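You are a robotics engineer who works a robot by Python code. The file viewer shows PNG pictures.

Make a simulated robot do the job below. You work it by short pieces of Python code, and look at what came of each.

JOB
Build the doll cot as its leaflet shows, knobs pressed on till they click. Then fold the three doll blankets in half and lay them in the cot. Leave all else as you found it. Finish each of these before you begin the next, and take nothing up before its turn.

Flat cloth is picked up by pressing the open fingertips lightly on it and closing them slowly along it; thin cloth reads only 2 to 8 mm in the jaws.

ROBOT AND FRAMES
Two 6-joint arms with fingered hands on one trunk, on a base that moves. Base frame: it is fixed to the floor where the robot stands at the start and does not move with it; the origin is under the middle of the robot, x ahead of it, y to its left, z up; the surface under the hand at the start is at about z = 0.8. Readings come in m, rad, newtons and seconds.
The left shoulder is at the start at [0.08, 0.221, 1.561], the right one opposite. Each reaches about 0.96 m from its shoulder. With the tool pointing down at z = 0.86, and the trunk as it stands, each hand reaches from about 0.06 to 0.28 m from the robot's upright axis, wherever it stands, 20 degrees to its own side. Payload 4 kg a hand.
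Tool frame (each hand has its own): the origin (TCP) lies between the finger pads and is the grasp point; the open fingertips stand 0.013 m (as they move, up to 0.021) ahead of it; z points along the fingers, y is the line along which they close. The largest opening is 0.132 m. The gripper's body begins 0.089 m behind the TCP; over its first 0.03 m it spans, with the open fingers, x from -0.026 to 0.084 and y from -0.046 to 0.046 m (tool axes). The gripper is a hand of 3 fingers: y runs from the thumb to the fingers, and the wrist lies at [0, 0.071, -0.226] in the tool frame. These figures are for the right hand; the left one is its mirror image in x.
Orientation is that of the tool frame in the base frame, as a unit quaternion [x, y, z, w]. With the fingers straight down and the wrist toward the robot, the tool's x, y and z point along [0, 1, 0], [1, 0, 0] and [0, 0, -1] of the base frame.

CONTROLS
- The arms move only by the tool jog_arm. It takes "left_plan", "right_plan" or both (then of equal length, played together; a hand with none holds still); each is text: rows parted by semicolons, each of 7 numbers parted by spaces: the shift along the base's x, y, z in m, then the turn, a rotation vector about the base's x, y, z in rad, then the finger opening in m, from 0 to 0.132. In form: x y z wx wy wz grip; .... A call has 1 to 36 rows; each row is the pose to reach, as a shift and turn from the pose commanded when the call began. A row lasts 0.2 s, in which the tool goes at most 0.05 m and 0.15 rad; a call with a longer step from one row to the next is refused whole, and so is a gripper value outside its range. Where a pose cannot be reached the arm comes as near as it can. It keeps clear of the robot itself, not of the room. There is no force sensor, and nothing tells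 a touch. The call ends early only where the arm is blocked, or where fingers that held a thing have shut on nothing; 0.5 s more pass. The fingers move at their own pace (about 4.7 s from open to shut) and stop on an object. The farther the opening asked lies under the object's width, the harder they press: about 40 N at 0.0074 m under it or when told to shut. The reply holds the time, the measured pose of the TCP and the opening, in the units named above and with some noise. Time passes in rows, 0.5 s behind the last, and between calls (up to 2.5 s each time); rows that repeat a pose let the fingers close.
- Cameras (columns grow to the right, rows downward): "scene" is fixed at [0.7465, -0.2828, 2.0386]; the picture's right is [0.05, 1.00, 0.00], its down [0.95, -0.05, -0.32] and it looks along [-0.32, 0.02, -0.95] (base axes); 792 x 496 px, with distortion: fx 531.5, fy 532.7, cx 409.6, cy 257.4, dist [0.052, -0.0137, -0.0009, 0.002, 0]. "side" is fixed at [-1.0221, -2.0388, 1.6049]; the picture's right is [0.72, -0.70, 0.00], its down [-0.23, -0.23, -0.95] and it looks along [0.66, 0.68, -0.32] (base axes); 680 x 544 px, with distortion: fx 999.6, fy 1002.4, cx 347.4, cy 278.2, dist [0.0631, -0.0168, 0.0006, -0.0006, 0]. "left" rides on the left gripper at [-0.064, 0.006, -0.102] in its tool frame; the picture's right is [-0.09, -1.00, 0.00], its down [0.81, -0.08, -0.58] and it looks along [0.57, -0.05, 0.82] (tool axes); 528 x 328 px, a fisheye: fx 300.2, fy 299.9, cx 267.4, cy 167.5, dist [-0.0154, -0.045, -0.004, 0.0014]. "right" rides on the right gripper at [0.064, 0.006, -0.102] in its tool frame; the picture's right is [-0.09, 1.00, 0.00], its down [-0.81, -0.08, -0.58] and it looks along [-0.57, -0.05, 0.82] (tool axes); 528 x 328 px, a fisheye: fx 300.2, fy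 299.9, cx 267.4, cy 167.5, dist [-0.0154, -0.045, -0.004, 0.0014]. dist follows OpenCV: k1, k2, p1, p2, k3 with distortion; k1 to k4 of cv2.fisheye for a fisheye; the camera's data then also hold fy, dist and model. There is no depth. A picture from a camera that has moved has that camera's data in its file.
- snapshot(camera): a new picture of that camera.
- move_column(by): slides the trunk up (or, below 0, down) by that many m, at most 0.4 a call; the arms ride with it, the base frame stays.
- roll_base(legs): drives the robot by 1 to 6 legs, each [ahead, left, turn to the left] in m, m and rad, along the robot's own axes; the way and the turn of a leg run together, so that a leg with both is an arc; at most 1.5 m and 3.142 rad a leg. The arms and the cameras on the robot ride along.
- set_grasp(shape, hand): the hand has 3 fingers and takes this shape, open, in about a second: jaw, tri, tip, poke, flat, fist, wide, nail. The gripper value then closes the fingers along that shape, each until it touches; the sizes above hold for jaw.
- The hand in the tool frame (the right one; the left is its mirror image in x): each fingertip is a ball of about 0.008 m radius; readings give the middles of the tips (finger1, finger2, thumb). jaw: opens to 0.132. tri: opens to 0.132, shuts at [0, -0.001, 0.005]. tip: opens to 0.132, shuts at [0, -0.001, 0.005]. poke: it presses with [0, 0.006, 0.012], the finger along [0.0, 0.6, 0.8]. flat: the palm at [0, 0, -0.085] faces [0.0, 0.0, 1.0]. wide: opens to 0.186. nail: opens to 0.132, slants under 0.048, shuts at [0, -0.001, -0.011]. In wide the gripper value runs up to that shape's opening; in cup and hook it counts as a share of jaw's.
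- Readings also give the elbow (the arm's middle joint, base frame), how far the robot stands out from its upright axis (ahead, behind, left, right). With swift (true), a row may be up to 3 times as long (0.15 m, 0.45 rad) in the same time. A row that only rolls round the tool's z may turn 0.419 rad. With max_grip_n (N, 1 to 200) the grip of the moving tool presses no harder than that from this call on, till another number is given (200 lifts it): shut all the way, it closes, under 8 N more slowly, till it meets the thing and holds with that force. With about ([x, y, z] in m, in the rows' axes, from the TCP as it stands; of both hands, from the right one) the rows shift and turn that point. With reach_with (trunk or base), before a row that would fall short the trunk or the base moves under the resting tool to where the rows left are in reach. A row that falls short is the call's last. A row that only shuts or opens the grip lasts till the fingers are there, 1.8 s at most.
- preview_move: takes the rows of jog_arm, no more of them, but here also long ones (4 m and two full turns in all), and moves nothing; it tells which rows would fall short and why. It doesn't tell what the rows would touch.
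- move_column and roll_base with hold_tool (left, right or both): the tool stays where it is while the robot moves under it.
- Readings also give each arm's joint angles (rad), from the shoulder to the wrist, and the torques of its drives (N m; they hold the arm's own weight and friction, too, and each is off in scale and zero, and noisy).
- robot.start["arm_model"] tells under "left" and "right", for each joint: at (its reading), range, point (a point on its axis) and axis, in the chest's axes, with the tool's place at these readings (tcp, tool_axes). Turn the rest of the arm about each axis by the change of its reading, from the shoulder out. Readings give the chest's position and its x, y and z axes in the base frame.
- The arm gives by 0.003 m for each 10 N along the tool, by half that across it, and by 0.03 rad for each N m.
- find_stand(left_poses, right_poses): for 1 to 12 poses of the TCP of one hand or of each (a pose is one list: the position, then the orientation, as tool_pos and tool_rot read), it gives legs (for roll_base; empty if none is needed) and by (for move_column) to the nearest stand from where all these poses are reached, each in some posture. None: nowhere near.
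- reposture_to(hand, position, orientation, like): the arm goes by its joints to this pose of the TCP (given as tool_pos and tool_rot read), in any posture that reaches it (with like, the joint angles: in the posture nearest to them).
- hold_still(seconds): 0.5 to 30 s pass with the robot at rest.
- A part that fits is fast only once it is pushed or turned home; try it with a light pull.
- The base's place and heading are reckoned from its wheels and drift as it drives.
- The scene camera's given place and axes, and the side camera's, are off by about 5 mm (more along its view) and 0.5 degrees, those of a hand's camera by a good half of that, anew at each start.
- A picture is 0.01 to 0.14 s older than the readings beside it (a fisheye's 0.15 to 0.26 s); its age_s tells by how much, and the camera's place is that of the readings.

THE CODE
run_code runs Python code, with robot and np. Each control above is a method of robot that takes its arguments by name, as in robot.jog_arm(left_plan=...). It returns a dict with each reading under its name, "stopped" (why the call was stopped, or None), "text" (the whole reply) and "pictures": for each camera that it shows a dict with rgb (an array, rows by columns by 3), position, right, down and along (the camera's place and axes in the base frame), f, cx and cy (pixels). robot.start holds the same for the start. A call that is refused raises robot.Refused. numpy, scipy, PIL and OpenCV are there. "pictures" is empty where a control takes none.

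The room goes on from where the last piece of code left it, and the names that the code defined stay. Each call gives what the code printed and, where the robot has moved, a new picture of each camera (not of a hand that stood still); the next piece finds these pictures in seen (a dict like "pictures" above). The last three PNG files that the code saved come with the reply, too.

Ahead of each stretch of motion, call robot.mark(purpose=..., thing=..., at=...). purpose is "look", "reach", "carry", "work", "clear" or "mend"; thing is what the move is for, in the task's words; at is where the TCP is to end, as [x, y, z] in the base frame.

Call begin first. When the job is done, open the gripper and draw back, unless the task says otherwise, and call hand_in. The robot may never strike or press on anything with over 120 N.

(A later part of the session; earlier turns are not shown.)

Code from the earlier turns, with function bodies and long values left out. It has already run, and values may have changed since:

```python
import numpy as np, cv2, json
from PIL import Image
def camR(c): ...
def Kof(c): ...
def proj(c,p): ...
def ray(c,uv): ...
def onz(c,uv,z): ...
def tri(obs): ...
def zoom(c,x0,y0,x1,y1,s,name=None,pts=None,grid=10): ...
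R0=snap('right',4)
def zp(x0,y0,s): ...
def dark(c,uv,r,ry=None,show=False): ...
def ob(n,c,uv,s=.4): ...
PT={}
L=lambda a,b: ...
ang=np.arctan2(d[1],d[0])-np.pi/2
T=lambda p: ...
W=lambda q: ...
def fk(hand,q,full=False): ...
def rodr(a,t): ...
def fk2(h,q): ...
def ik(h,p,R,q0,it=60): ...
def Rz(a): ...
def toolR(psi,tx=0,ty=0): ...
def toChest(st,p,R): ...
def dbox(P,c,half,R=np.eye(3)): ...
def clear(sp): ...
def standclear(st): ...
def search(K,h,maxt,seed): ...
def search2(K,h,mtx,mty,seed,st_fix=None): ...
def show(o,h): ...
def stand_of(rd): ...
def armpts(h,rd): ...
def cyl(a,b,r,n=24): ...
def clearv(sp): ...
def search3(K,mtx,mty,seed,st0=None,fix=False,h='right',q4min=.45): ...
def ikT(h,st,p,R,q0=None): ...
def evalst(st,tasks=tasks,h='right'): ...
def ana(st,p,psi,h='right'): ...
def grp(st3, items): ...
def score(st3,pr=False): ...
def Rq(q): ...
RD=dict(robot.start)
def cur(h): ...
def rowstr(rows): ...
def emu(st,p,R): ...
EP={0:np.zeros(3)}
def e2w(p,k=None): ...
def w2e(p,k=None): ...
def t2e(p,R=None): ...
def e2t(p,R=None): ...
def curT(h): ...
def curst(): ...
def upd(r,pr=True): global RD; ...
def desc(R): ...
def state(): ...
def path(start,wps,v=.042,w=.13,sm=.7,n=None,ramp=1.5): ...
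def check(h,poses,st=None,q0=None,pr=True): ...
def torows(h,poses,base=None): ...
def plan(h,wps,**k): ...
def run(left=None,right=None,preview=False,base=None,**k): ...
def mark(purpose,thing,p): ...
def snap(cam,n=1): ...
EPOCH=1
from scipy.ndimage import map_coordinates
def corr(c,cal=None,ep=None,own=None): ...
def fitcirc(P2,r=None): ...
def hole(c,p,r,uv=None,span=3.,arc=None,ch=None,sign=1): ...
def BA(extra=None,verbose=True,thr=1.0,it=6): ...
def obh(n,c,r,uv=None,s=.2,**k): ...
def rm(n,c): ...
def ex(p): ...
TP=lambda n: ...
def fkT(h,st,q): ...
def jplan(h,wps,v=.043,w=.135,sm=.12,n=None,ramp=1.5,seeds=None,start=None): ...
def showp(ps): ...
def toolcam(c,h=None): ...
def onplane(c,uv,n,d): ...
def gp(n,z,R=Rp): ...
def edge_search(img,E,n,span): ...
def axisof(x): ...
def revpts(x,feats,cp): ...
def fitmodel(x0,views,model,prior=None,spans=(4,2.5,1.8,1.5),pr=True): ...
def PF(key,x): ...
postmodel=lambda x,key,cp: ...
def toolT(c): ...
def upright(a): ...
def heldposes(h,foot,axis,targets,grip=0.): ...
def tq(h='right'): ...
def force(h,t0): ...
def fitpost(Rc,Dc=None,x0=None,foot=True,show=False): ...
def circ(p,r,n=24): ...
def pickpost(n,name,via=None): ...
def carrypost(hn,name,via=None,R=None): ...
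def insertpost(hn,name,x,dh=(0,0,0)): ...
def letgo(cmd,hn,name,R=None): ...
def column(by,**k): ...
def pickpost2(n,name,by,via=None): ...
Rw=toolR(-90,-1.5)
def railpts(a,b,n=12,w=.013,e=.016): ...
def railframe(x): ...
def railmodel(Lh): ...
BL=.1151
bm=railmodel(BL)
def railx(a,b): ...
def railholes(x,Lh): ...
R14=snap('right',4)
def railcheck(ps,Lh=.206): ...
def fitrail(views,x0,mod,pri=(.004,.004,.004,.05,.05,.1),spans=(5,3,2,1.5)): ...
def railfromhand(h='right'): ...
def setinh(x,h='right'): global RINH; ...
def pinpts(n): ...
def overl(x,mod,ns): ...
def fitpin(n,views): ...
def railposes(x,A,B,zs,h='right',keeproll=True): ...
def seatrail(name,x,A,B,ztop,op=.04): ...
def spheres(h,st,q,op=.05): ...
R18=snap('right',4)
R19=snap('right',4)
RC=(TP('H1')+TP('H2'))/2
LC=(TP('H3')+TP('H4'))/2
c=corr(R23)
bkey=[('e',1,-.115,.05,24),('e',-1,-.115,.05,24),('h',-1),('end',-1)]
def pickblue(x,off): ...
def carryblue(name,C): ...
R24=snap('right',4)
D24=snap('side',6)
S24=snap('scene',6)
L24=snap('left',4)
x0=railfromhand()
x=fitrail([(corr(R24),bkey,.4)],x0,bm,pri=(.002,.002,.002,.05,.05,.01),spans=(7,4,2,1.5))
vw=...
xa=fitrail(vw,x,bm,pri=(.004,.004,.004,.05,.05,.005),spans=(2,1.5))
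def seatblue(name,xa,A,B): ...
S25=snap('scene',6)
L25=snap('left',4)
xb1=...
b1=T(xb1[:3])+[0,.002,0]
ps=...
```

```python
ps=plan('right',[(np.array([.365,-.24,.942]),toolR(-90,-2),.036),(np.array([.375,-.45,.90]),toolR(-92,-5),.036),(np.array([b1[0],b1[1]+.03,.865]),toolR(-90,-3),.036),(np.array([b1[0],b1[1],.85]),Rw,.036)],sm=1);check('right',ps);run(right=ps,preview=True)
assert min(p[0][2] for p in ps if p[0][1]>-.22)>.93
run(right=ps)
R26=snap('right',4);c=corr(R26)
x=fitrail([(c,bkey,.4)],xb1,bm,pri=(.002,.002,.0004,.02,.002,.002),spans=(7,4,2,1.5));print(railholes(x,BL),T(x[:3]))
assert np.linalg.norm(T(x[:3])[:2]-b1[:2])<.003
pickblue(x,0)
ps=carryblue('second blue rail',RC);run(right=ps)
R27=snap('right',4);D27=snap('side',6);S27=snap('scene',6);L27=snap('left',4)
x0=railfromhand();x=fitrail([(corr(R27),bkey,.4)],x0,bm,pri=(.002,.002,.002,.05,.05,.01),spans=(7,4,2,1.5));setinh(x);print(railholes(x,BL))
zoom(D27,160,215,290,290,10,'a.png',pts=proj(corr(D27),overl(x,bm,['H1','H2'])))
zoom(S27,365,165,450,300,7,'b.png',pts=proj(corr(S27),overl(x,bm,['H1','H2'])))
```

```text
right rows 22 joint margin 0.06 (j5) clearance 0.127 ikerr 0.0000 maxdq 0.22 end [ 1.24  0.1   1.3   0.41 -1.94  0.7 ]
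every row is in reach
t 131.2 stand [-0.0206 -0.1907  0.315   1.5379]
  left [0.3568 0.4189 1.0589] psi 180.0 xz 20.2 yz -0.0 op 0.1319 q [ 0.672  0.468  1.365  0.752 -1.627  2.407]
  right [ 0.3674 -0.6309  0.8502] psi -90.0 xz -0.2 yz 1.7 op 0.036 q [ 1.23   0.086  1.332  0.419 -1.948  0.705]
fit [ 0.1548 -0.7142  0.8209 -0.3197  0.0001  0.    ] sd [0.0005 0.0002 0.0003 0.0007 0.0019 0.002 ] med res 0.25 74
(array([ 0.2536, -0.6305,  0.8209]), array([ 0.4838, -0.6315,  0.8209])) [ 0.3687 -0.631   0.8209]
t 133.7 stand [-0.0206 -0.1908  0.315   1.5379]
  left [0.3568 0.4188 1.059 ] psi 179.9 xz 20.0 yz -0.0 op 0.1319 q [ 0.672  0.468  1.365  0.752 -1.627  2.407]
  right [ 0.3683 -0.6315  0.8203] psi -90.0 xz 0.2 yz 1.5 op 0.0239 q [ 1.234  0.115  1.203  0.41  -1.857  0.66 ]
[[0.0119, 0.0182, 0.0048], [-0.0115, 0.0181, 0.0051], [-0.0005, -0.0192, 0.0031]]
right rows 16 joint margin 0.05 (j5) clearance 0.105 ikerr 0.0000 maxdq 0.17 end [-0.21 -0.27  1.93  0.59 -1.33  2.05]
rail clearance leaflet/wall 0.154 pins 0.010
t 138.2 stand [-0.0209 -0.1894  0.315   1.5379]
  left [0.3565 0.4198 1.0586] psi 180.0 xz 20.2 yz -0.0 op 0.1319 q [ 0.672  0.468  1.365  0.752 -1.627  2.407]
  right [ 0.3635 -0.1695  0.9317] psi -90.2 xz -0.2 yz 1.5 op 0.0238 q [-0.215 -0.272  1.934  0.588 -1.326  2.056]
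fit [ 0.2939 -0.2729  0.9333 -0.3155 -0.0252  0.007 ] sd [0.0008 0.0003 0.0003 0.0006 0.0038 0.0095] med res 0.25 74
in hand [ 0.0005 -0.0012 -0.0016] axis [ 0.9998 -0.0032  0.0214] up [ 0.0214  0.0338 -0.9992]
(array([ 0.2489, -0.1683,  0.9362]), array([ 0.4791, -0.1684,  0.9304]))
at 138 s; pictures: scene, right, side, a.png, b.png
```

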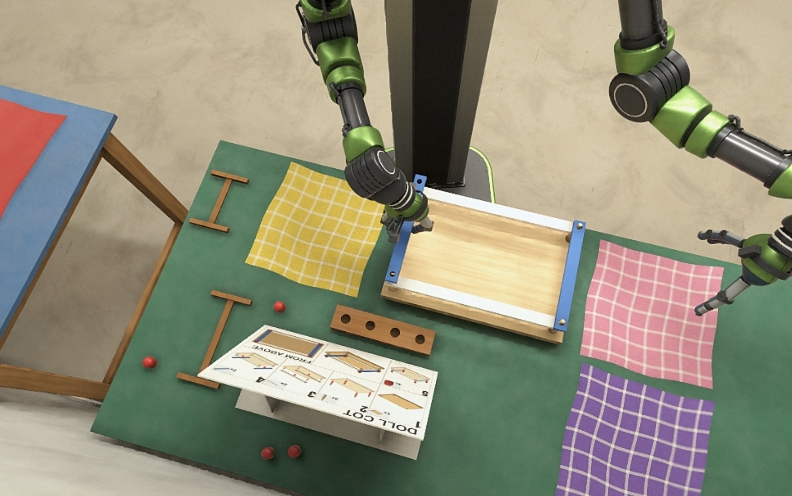

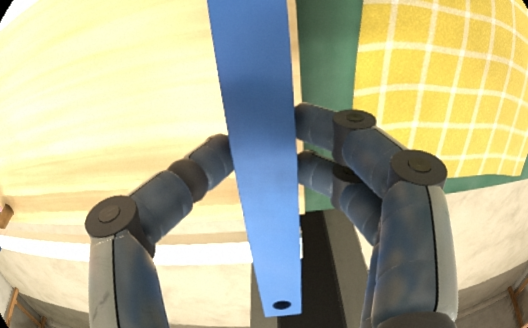

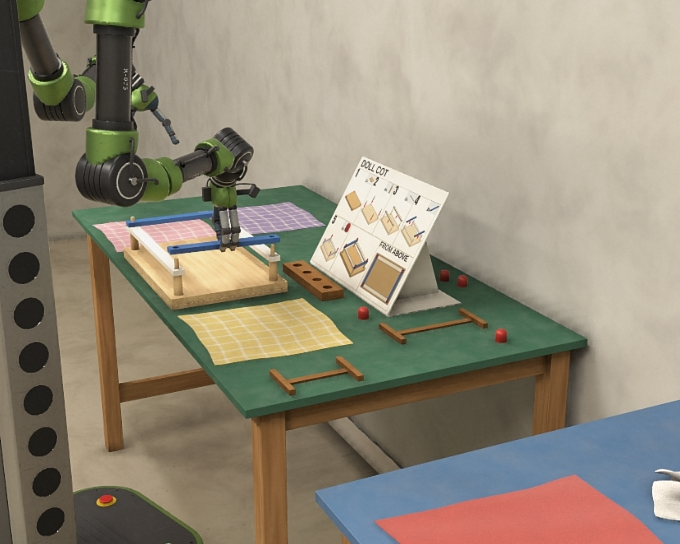

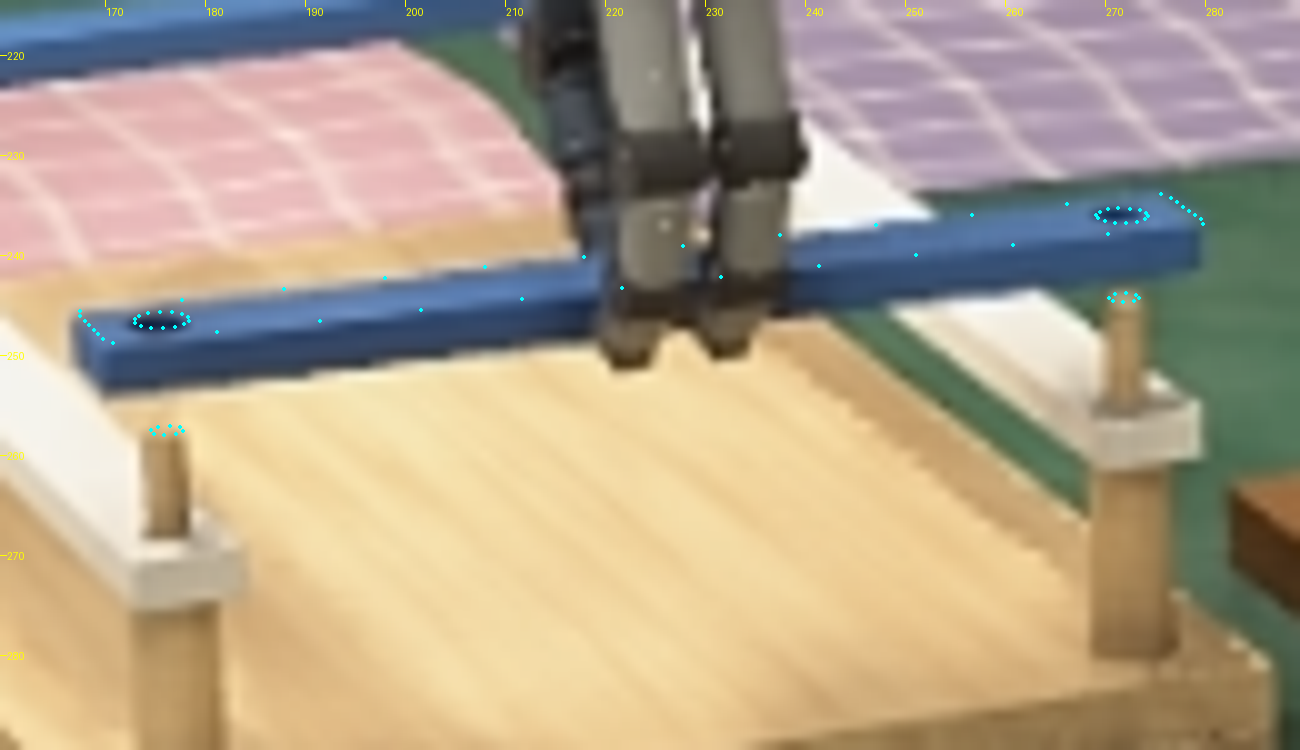

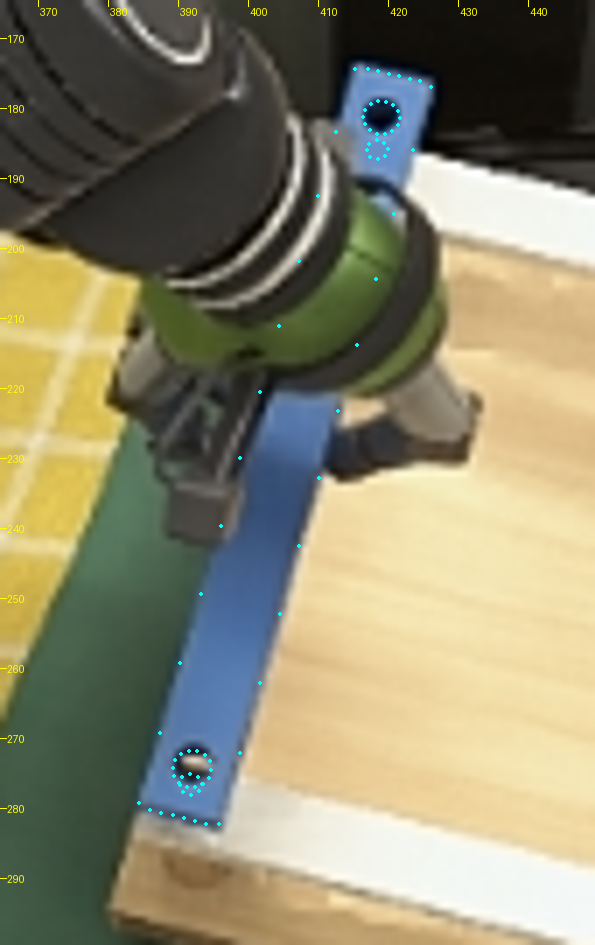

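```python
vw=[(corr(R27),bkey,.8),(corr(S27),[('h',1),('h',-1),('end',1),('end',-1),('e',1,.0,.125,8),('e',-1,.06,.125,6)],.3),(corr(D27),[('h',1),('h',-1),('e',-1,-.125,-.03,8,.012),('e',-1,.03,.125,8,.012),('e',1,-.125,-.03,8),('e',1,.04,.125,8)],.3)]
xa=fitrail(vw,x,bm,pri=(.004,.004,.004,.05,.05,.005),spans=(2,1.5));print(railholes(xa,BL));xa[5]=.005
seatblue('second blue rail',xa,np.array([.2479,-.1698,0]),np.array([.4783,-.1698,0]))
D28=snap('side',6);S28=snap('scene',6);R28=snap('right',4);zoom(D28,115,195,295,305,7,'a.png')
zoom(R18,125,215,200,280,12,'b.png');zoom(R0,275,50,335,110,12,'c.png')
```

```text
fit [ 0.2928 -0.2726  0.9333 -0.3149 -0.0218  0.0063] sd [0.0002 0.0001 0.0001 0.0009 0.0013 0.0048] med res 0.29 188
(array([ 0.2479, -0.1684,  0.9358]), array([ 0.478 , -0.1683,  0.9308]))
t 140.4 stand [-0.0209 -0.1894  0.315   1.5379]
  left [0.3565 0.4198 1.0586] psi 180.0 xz 20.2 yz -0.0 op 0.1319 q [ 0.672  0.468  1.365  0.752 -1.627  2.407]
  right [ 0.3641 -0.171   0.8978] psi -90.3 xz 1.1 yz 1.7 op 0.0238 q [-0.22  -0.278  1.84   0.592 -1.225  1.993]
dev [0.0004 0.     0.0009] [-0.5653 -0.3073  0.6156]
fit [ 0.2937 -0.2745  0.8993 -0.3163 -0.0039  0.008 ] sd [0.0008 0.0003 0.0003 0.0006 0.004  0.0104] med res 0.21 74
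(array([ 0.2493, -0.1697,  0.8998]), array([ 0.4795, -0.17  ,  0.8989]))
t 142.6 stand [-0.021  -0.1894  0.315   1.5379]
  left [0.3565 0.4198 1.0585] psi 180.0 xz 20.2 yz -0.0 op 0.1319 q [ 0.672  0.468  1.363  0.752 -1.627  2.407]
  right [ 0.364  -0.1714  0.9413] psi -90.3 xz 1.1 yz 1.7 op 0.0351 q [-0.22  -0.286  1.972  0.571 -1.33   2.065]
at 143 s; pictures: scene, right, side, a.png, b.png, c.png
```

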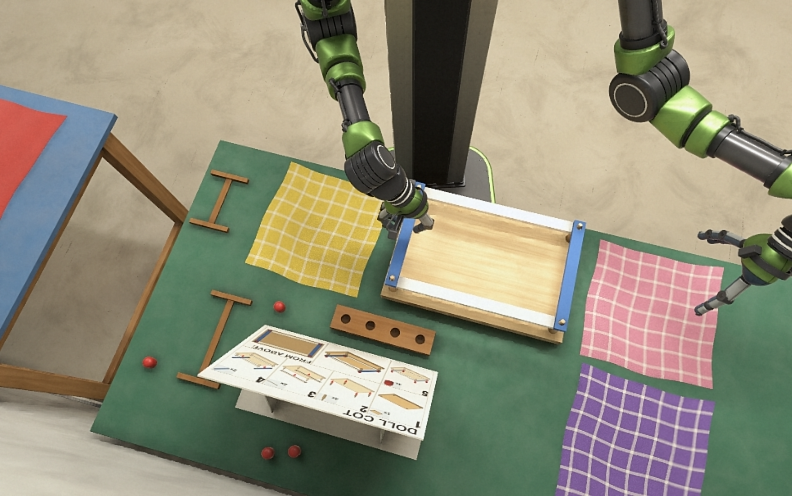

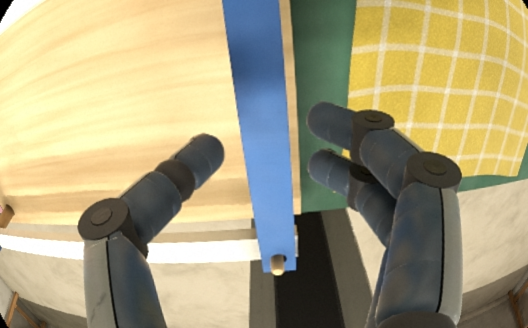

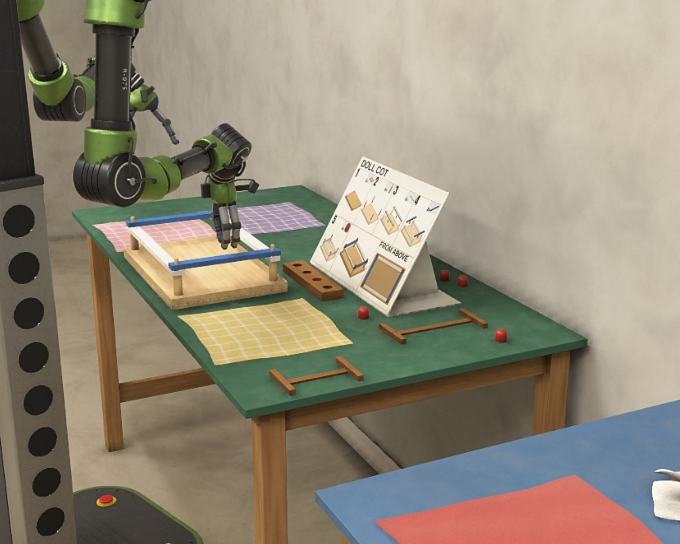

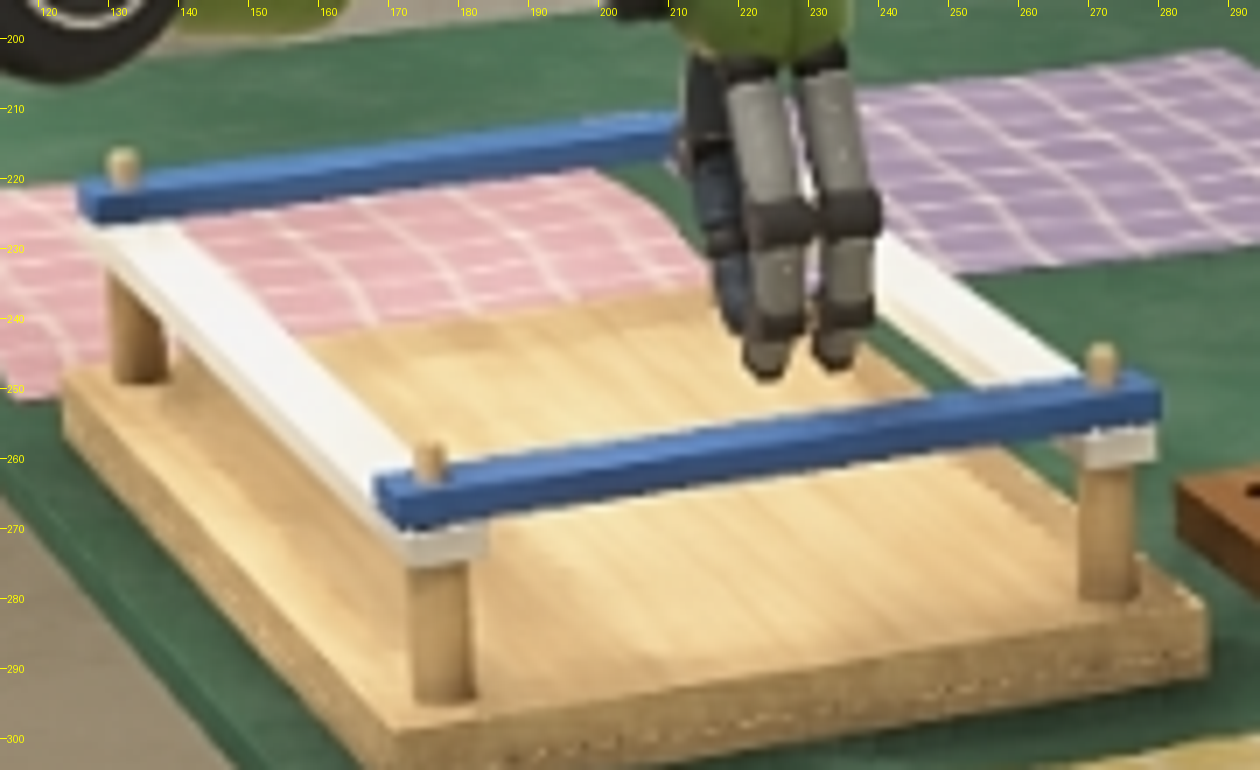

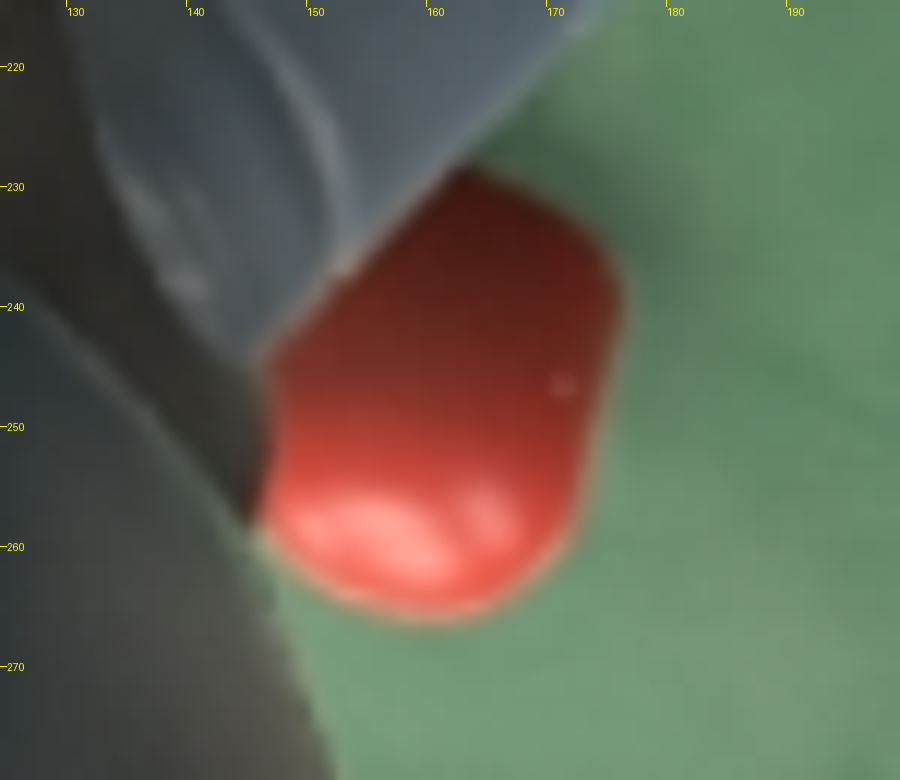

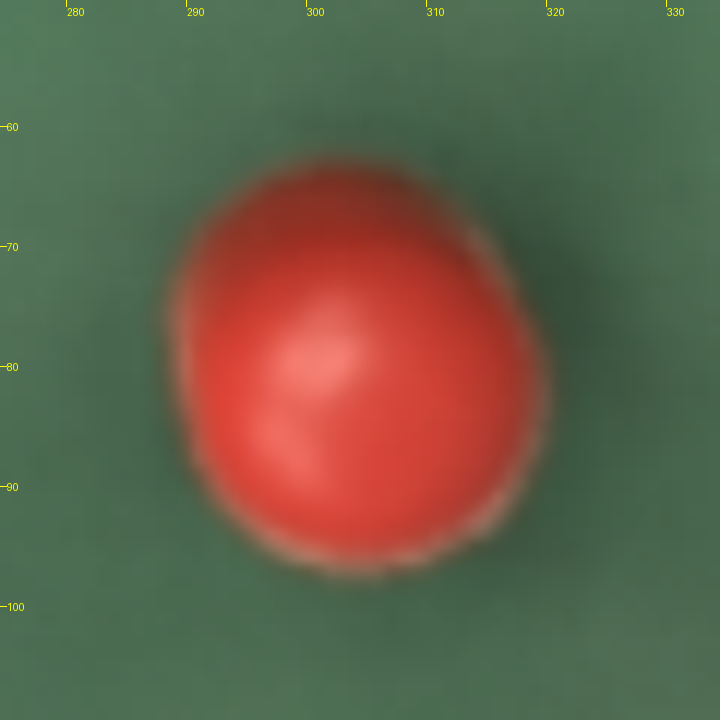

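```python
KR,KHC,KHD=.012,.017,.009
def knobmodel(x,key,cp):
    rk,hc,hd=x[5:8] if len(x)>5 else (KR,KHC,KHD)
    o=x[:3];a=axisof(x);cen=o+a*.012;d=cen-cp;dist=np.linalg.norm(d);d/=dist;up=a-d*(a@d);up/=np.linalg.norm(up);sd=np.cross(d,up);Pp=[];Tn=[]
    for ph in np.radians(np.arange(3.75,360,7.5)):
        m=np.cos(ph)*up+np.sin(ph)*sd;n=m.copy()
        for it in range(4):
            na=n@a;nr=n-na*a;r=np.linalg.norm(nr);e=nr/max(r,1e-9)
            if na<0: p=o+e*rk
            else: k=np.hypot(rk*r,hd*na);p=o+a*hc+e*rk*rk*r/k+a*hd*hd*na/k
            w=p-cp;n=m-d*(m@w)/(d@w);n/=np.linalg.norm(n)
        Pp.append(p);Tn.append(np.cross(n,w/np.linalg.norm(w)))
    P2,T2=revpts(x,[('side',rk,.002,hc-.002,s,5) for s in(1,-1)],cp)
    Pp=np.r_[Pp,P2];Tn=np.r_[Tn,T2]
    return (Pp,Tn) if key is None else (Pp[key],Tn[key])
def redness(c):
    g=c['rgb'].astype(float);return (g[...,0]-np.maximum(g[...,1],g[...,2]))/(g.sum(2)+30)*600
def knobkey(c,x,extra=None):
    "outline points with red inside and plain ground outside"
    Pp,Tn=knobmodel(x,None,c['position']);E=proj(c,Pp);m=E.mean(0);n=(E-m)/np.linalg.norm(E-m,axis=1)[:,None];rd=redness(c);k=3 if c['name'] in('left','right') else 1.5
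    f=lambda Q,im:map_coordinates(im,[Q[:,1],Q[:,0]],order=1,mode='nearest')
    ok=(f(E-n*k,rd)>50)&(f(E+n*k,rd)<50)
    if extra: ok&=np.array([extra(e) for e in E])
    return np.where(ok)[0]
def fitknob(x0,cams,pri,extra=None,show=None,spans=(4,2.5,1.5)):
    x=np.array(x0,float)
    for rep in range(2):
        vs=[]
        for i,c in enumerate(cams):
            cc=corr(c);key=knobkey(cc,x,extra[i] if extra else None) if rep or not len(cams)==1 else knobkey(cc,x,extra[i] if extra else None)
            if len(key)>5: vs.append((cc,key,.4 if c['name'] in('left','right') else .5))
        x,_=fitmodel(x,vs,knobmodel,prior=lambda y:(y-x0)/pri,spans=spans,pr=rep==1)
    if show:
        ims=[]
        for cc,key,_ in vs:
            E=proj(cc,knobmodel(x,key,cc['position'])[0]);m=proj(cc,x[:3]+axisof(x)*.012).round().astype(int);r=int(max(14,np.abs(E-m).max()*1.7))
            ims.append(zoom(cc,m[0]-r,m[1]-r,m[0]+r,m[1]+r,280/r,pts=E))
        o=Image.new('RGB',(560*min(3,len(ims)),560*((len(ims)+2)//3)))
        for i,im in enumerate(ims): o.paste(im,(560*(i%3),560*(i//3)))
        o.save(show)
    return x
ZT=.797
x0=np.r_[PT['K1'][:2],ZT,0,0,.012,.017,.009]
xk=fitknob(x0,[R0,R18,R19,R14,D28,S28],np.array([.003,.003,.002,.001,.001,.002,.004,.004]),extra=[None,lambda e:e[0]>163 or e[1]>259,None,None,None,None],show='a.png');print(T(xk[:3]))
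```

```text
fit [ 0.4316 -0.5827  0.7969 -0.     -0.0001  0.0114  0.0207  0.0013] sd [0.0001 0.0001 0.0003 0.001  0.001  0.0001 0.0006 0.003 ] med res 0.42 275
[ 0.591  -0.4202  0.7969]
at 143 s; pictures: a.png
```

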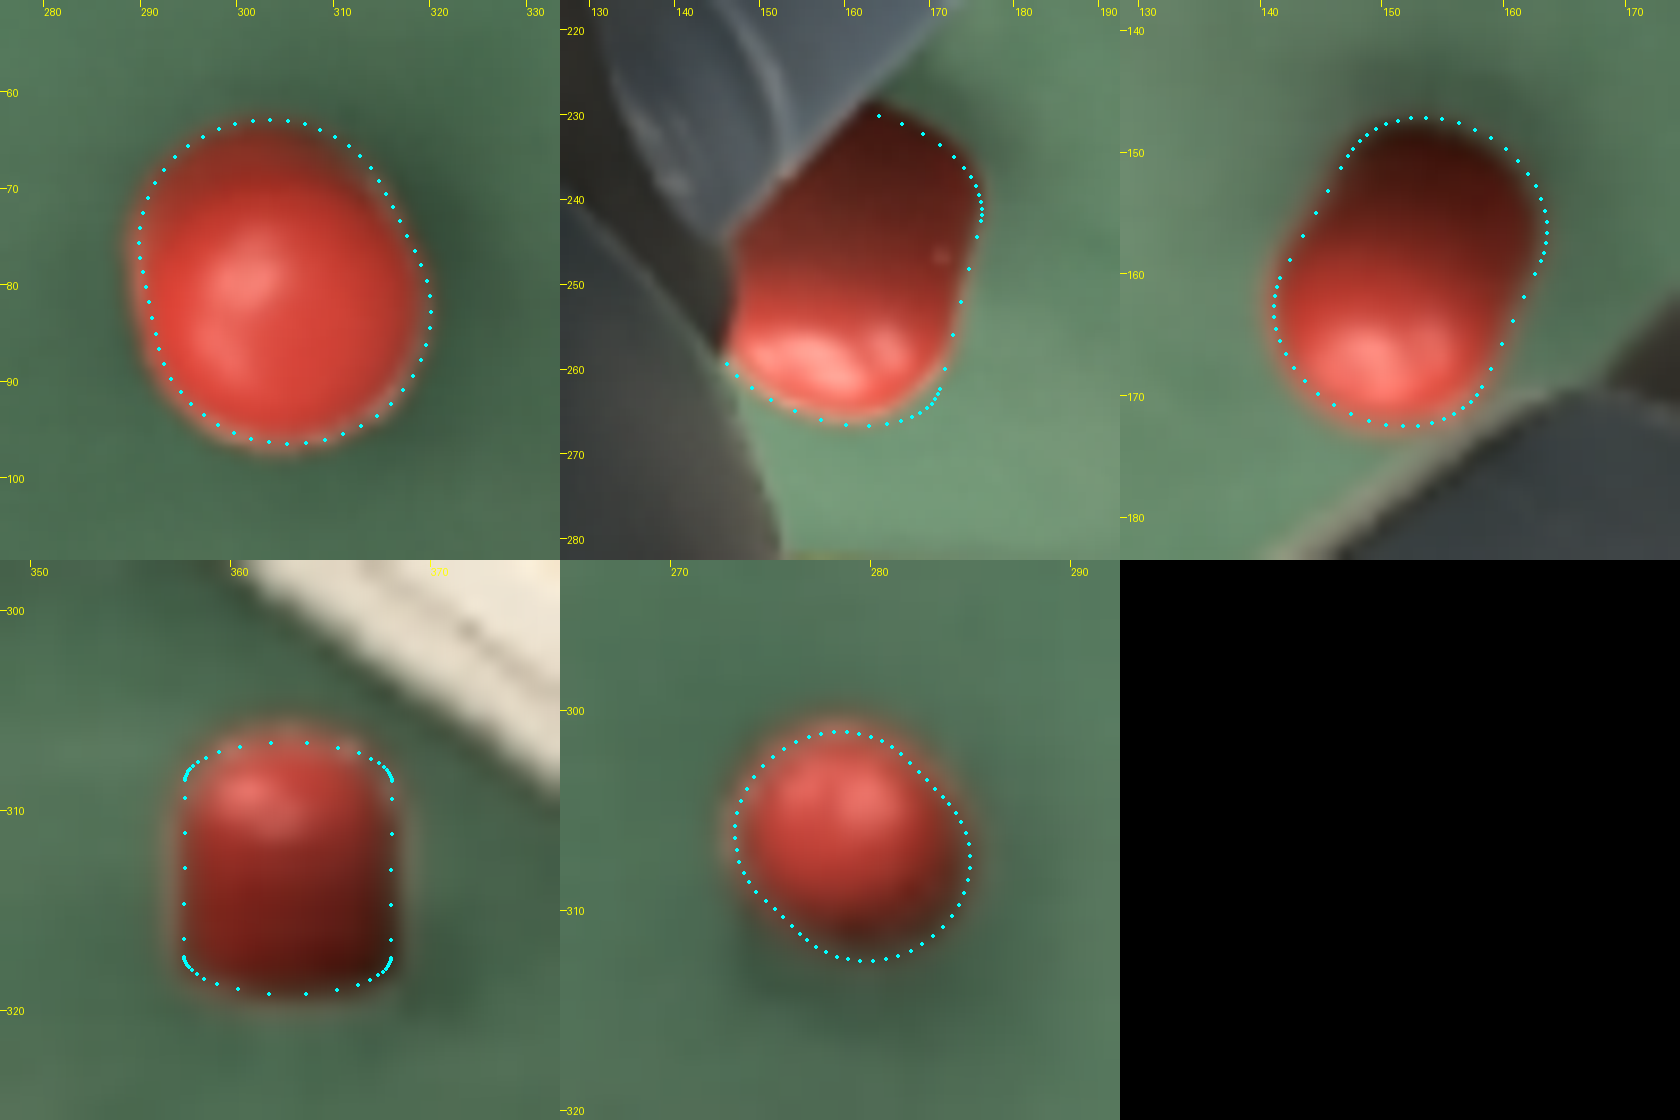

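```python
KR,KHC,KHD=.0118,.018,.0068
Rk=toolR(-125,-4);k1=T(xk[:3])+[.0005,.001,0]
def kg(k,z,R): p=np.array(k)-R[:,1]*.001;p[2]=z;return p
mark('reach','first knob',kg(k1,.8145,Rk))
ps=plan('right',[(np.array([.42,-.27,.935]),toolR(-100,-3),.044),(kg(k1,.865,Rk)+[-.02,.01,0],Rk,.044),(kg(k1,.845,Rk),Rk,.044)],sm=.8);q=check('right',ps);check('right',[(kg(k1,.8145,Rk),Rk,.044)],q0=q)
run(right=ps)
R29=snap('right',4)
xk=fitknob(np.r_[W([k1[0],k1[1],ZT]),0,0],[R29],np.array([.003,.003,.0003,.001,.001]),show='a.png',spans=(6,4,2));print(T(xk[:3]))
```

```text
right rows 11 joint margin 0.56 (j5) clearance 0.033 ikerr 0.0000 maxdq 0.17 end [ 0.52  0.23  1.13  0.63 -1.16  1.78]
right rows 1 joint margin 0.76 (j3) clearance 0.019 ikerr 0.0000 maxdq 0.15 end [ 0.52  0.27  0.98  0.66 -1.07  1.71]
t 145.4 stand [-0.0202 -0.19    0.3149  1.5379]
  left [0.3562 0.4192 1.0589] psi 180.0 xz 20.2 yz -0.0 op 0.1319 q [ 0.672  0.466  1.368  0.754 -1.628  2.407]
  right [ 0.5915 -0.4187  0.8463] psi -125.0 xz 0.2 yz 4.3 op 0.0428 q [ 0.511  0.213  1.166  0.621 -1.173  1.794]
fit [ 0.4323 -0.5819  0.7969 -0.0001 -0.0001] sd [0.0001 0.0001 0.0003 0.001  0.001 ] med res 0.49 63
[ 0.5915 -0.4192  0.7969]
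at 145 s; pictures: scene, right, side, a.png
```

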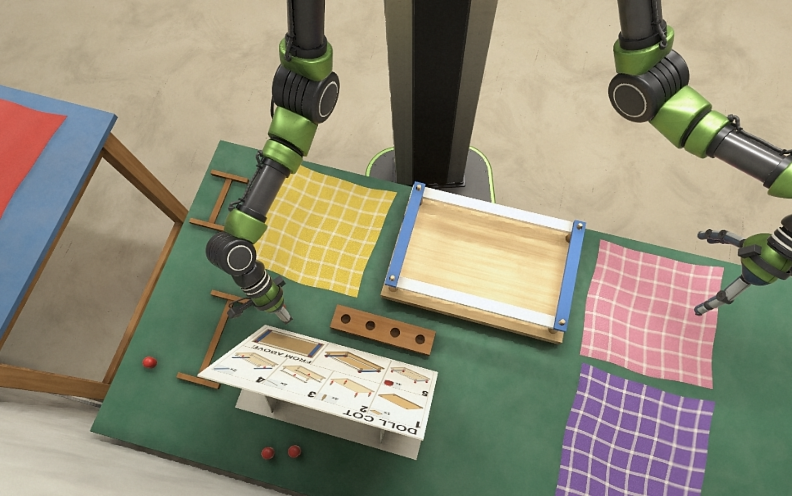

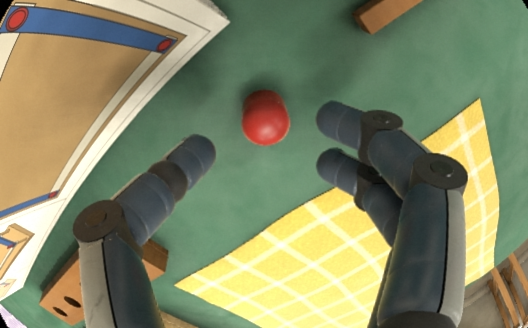

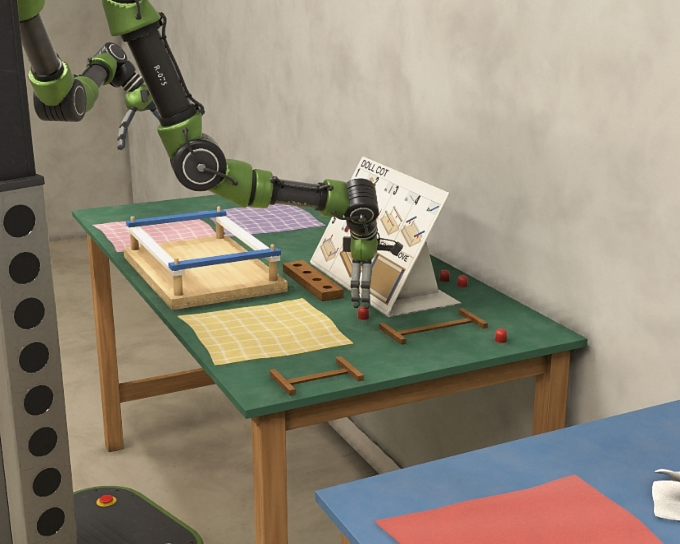

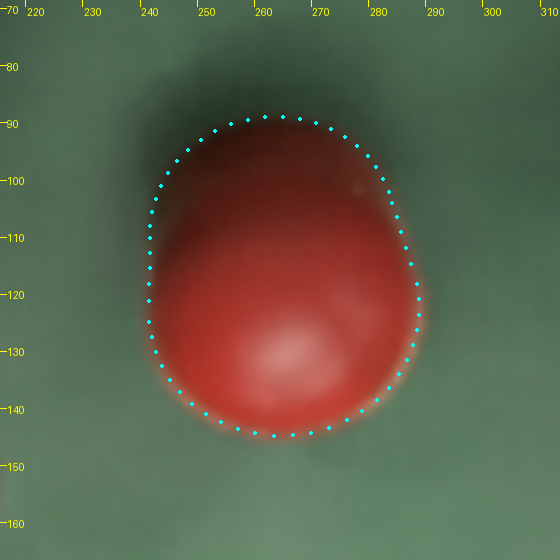

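```python
k=T(xk[:3]);g=kg(k,.8140,Rk)
run(right=[(g+[0,0,.017],Rk,.038),(g+[0,0,.005],Rk,.036),(g,Rk,.036),(g,Rk,0.),(g,Rk,0.)],max_grip_n=30);print(RD['right_fingertips'])
R30=snap('right',4)
xk2=fitknob(xk,[R30],np.array([.002,.002,.001,.1,.1]),show='a.png',spans=(6,4,2));print(T(xk2[:3]),T(axisof(xk2)))
zoom(R30,190,80,350,220,6,'b.png')
```

```text
t 148.6 stand [-0.0197 -0.1901  0.315   1.5379]
  left [0.3567 0.4191 1.0589] psi 180.0 xz 20.2 yz -0.0 op 0.1319 q [ 0.672  0.466  1.368  0.754 -1.628  2.407]
  right [ 0.5924 -0.4172  0.8139] psi -124.9 xz -0.3 yz 4.0 op 0.0153 q [ 0.511  0.258  1.004  0.66  -1.084  1.719]
[[0.0125, 0.0144, 0.0052], [-0.012, 0.0125, 0.0051], [-0.0005, -0.014, 0.002]]
fit [ 0.4337 -0.5823  0.8    -0.0264 -0.0483] sd [0.0001 0.0002 0.0005 0.021  0.0228] med res 0.59 52
[ 0.5929 -0.4191  0.8   ] [-0.0101 -0.054   0.9985]
at 149 s; pictures: scene, right, side, a.png, b.png
```

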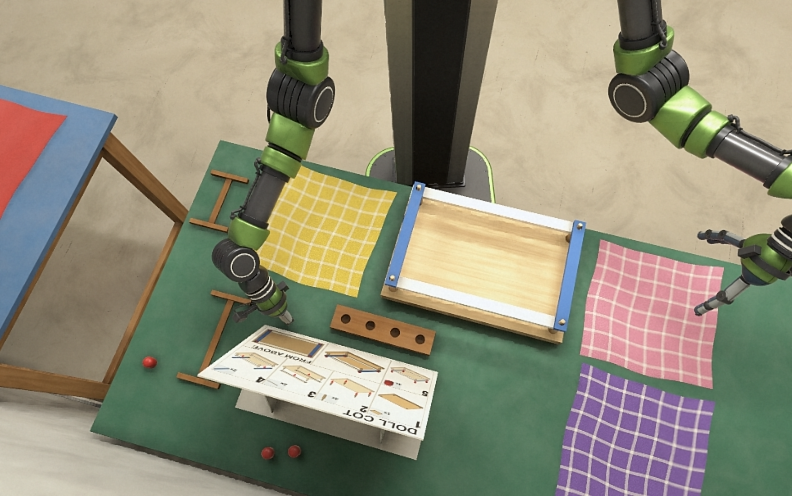

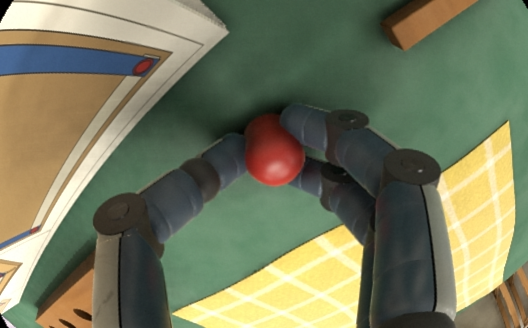

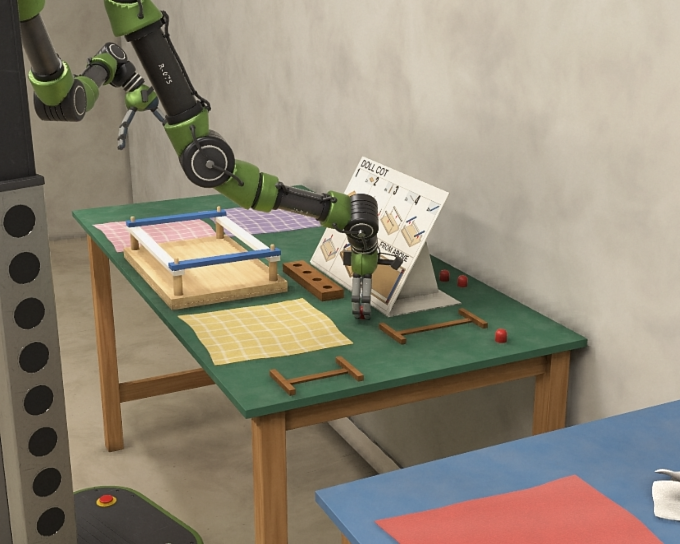

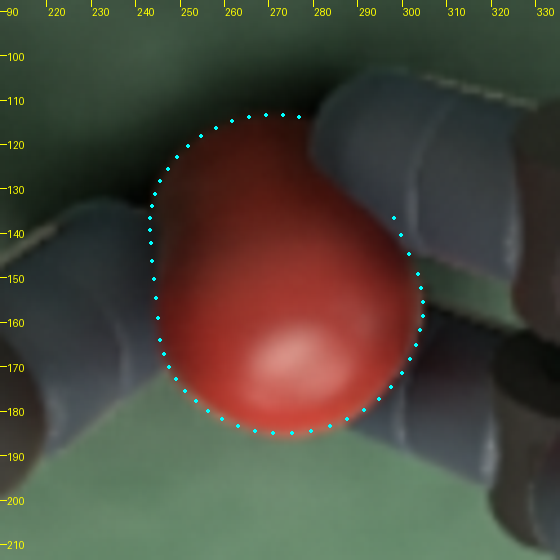

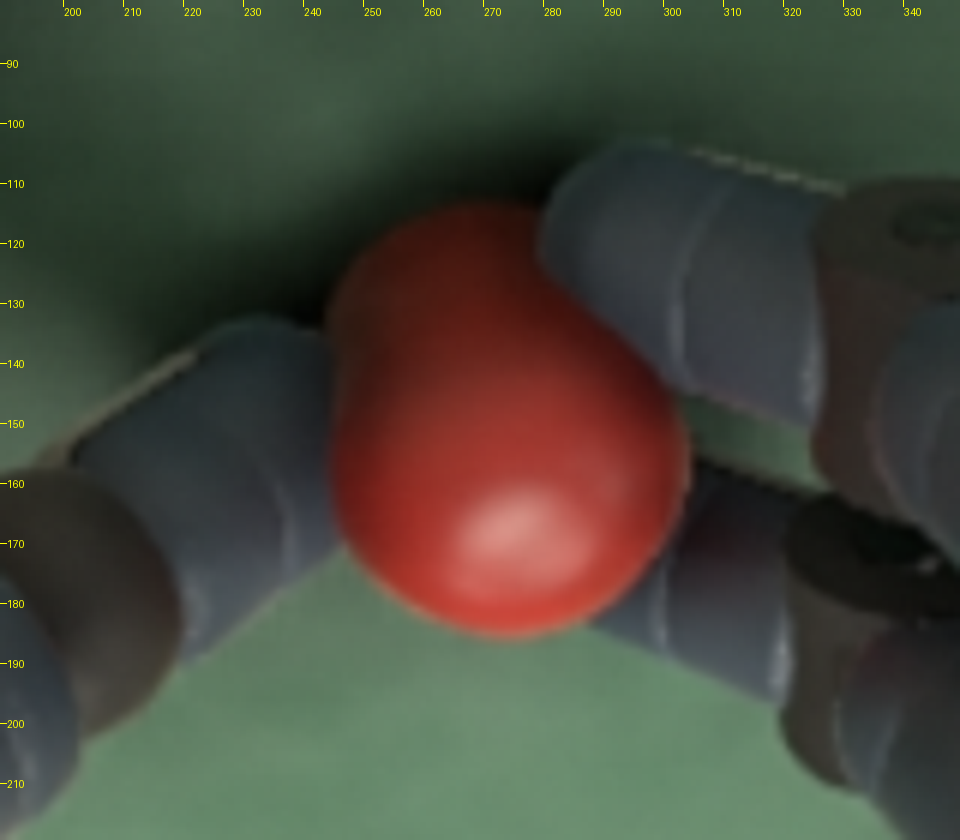

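```python
def setk(x,h='right'):
    global KINH
    p,R=cur(h);pw=e2w(p);Rw_=Rz(EP[EPOCH][2])@R;KINH=(Rw_.T@(x[:3]-pw),Rw_.T@axisof(x));print('knob in hand',*KINH)
def knobfromhand(h='right'):
    p,R=cur(h);o=e2w(p)+Rz(EP[EPOCH][2])@R@KINH[0];a=Rz(EP[EPOCH][2])@R@KINH[1];return np.r_[o,a[:2]/a[2]]
def tcpfor(foot,R): return np.array(foot)-R@KINH[0]
setk(xk2)
PIN={'H1':np.array([.2479,-.1698,.911]),'H2':np.array([.4783,-.1698,.911]),'H3':np.array([.2480,.2106,.911]),'H4':np.array([.4784,.2106,.911])}
Rh=toolR(-60,-6);tg=tcpfor(PIN['H3']+[0,0,.008],Rh);p0,R0_=curT('right')
mark('carry','first knob',tg-[0,0,.02])
ps=plan('right',[(p0+[-.003,0,.04],R0_,0.),(np.array([.50,-.33,.945]),toolR(-105,-5),0.),(np.array([.36,-.05,.955]),toolR(-75,-6),0.),(tg+[.012,-.03,.018],Rh,0.),(tg,Rh,0.)],sm=.7);check('right',ps)
assert min(p[0][2] for p in ps[:-3] if p[0][1]>-.25)>.94
run(right=ps);print(RD['right_fingertips'])
R31=snap('right',4);L31=snap('left',4);D31=snap('side',6)
x0=knobfromhand();xk=fitknob(x0,[R31,L31,D31],np.array([.002,.002,.002,.1,.1]),show='a.png',spans=(4,2.5,1.5));print(T(xk[:3]),T(axisof(xk)));setk(xk)
zoom(R31,190,60,350,220,5,'b.png',pts=proj(corr(R31),circ(W(PIN['H3']),.0035,10)));zoom(L31,145,120,215,195,10,'c.png',pts=proj(corr(L31),circ(W(PIN['H3']),.0035,10)))
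```

```text
knob in hand [0.0016 0.0003 0.0139] [ 0.0172  0.1196 -0.9927]
right rows 21 joint margin 0.47 (j5) clearance 0.029 ikerr 0.0000 maxdq 0.20 end [-0.99  0.55  0.91  0.47 -1.07  2.21]
t 153.5 stand [-0.0206 -0.188   0.3149  1.5379]
  left [0.3566 0.4193 1.0587] psi 179.9 xz 20.2 yz -0.0 op 0.1319 q [ 0.67   0.463  1.374  0.752 -1.628  2.41 ]
  right [0.246  0.2116 0.9323] psi -60.0 xz -0.1 yz 6.1 op 0.0155 q [-0.995  0.55   0.918  0.466 -1.072  2.213]
[[0.0125, 0.0136, 0.0041], [-0.0116, 0.0119, 0.0046], [0.0005, -0.0152, 0.0032]]
fit [ 0.3003  0.1222  0.9169 -0.0781  0.0446] sd [0.0002 0.0001 0.0002 0.0206 0.0085] med res 0.62 111
[0.2476 0.2093 0.9169] [-0.0877  0.0182  0.996 ]
knob in hand [0.0003 0.0012 0.0157] [-0.0679  0.0467 -0.9966]
at 153 s; pictures: scene, right, side, a.png, b.png, c.png
```

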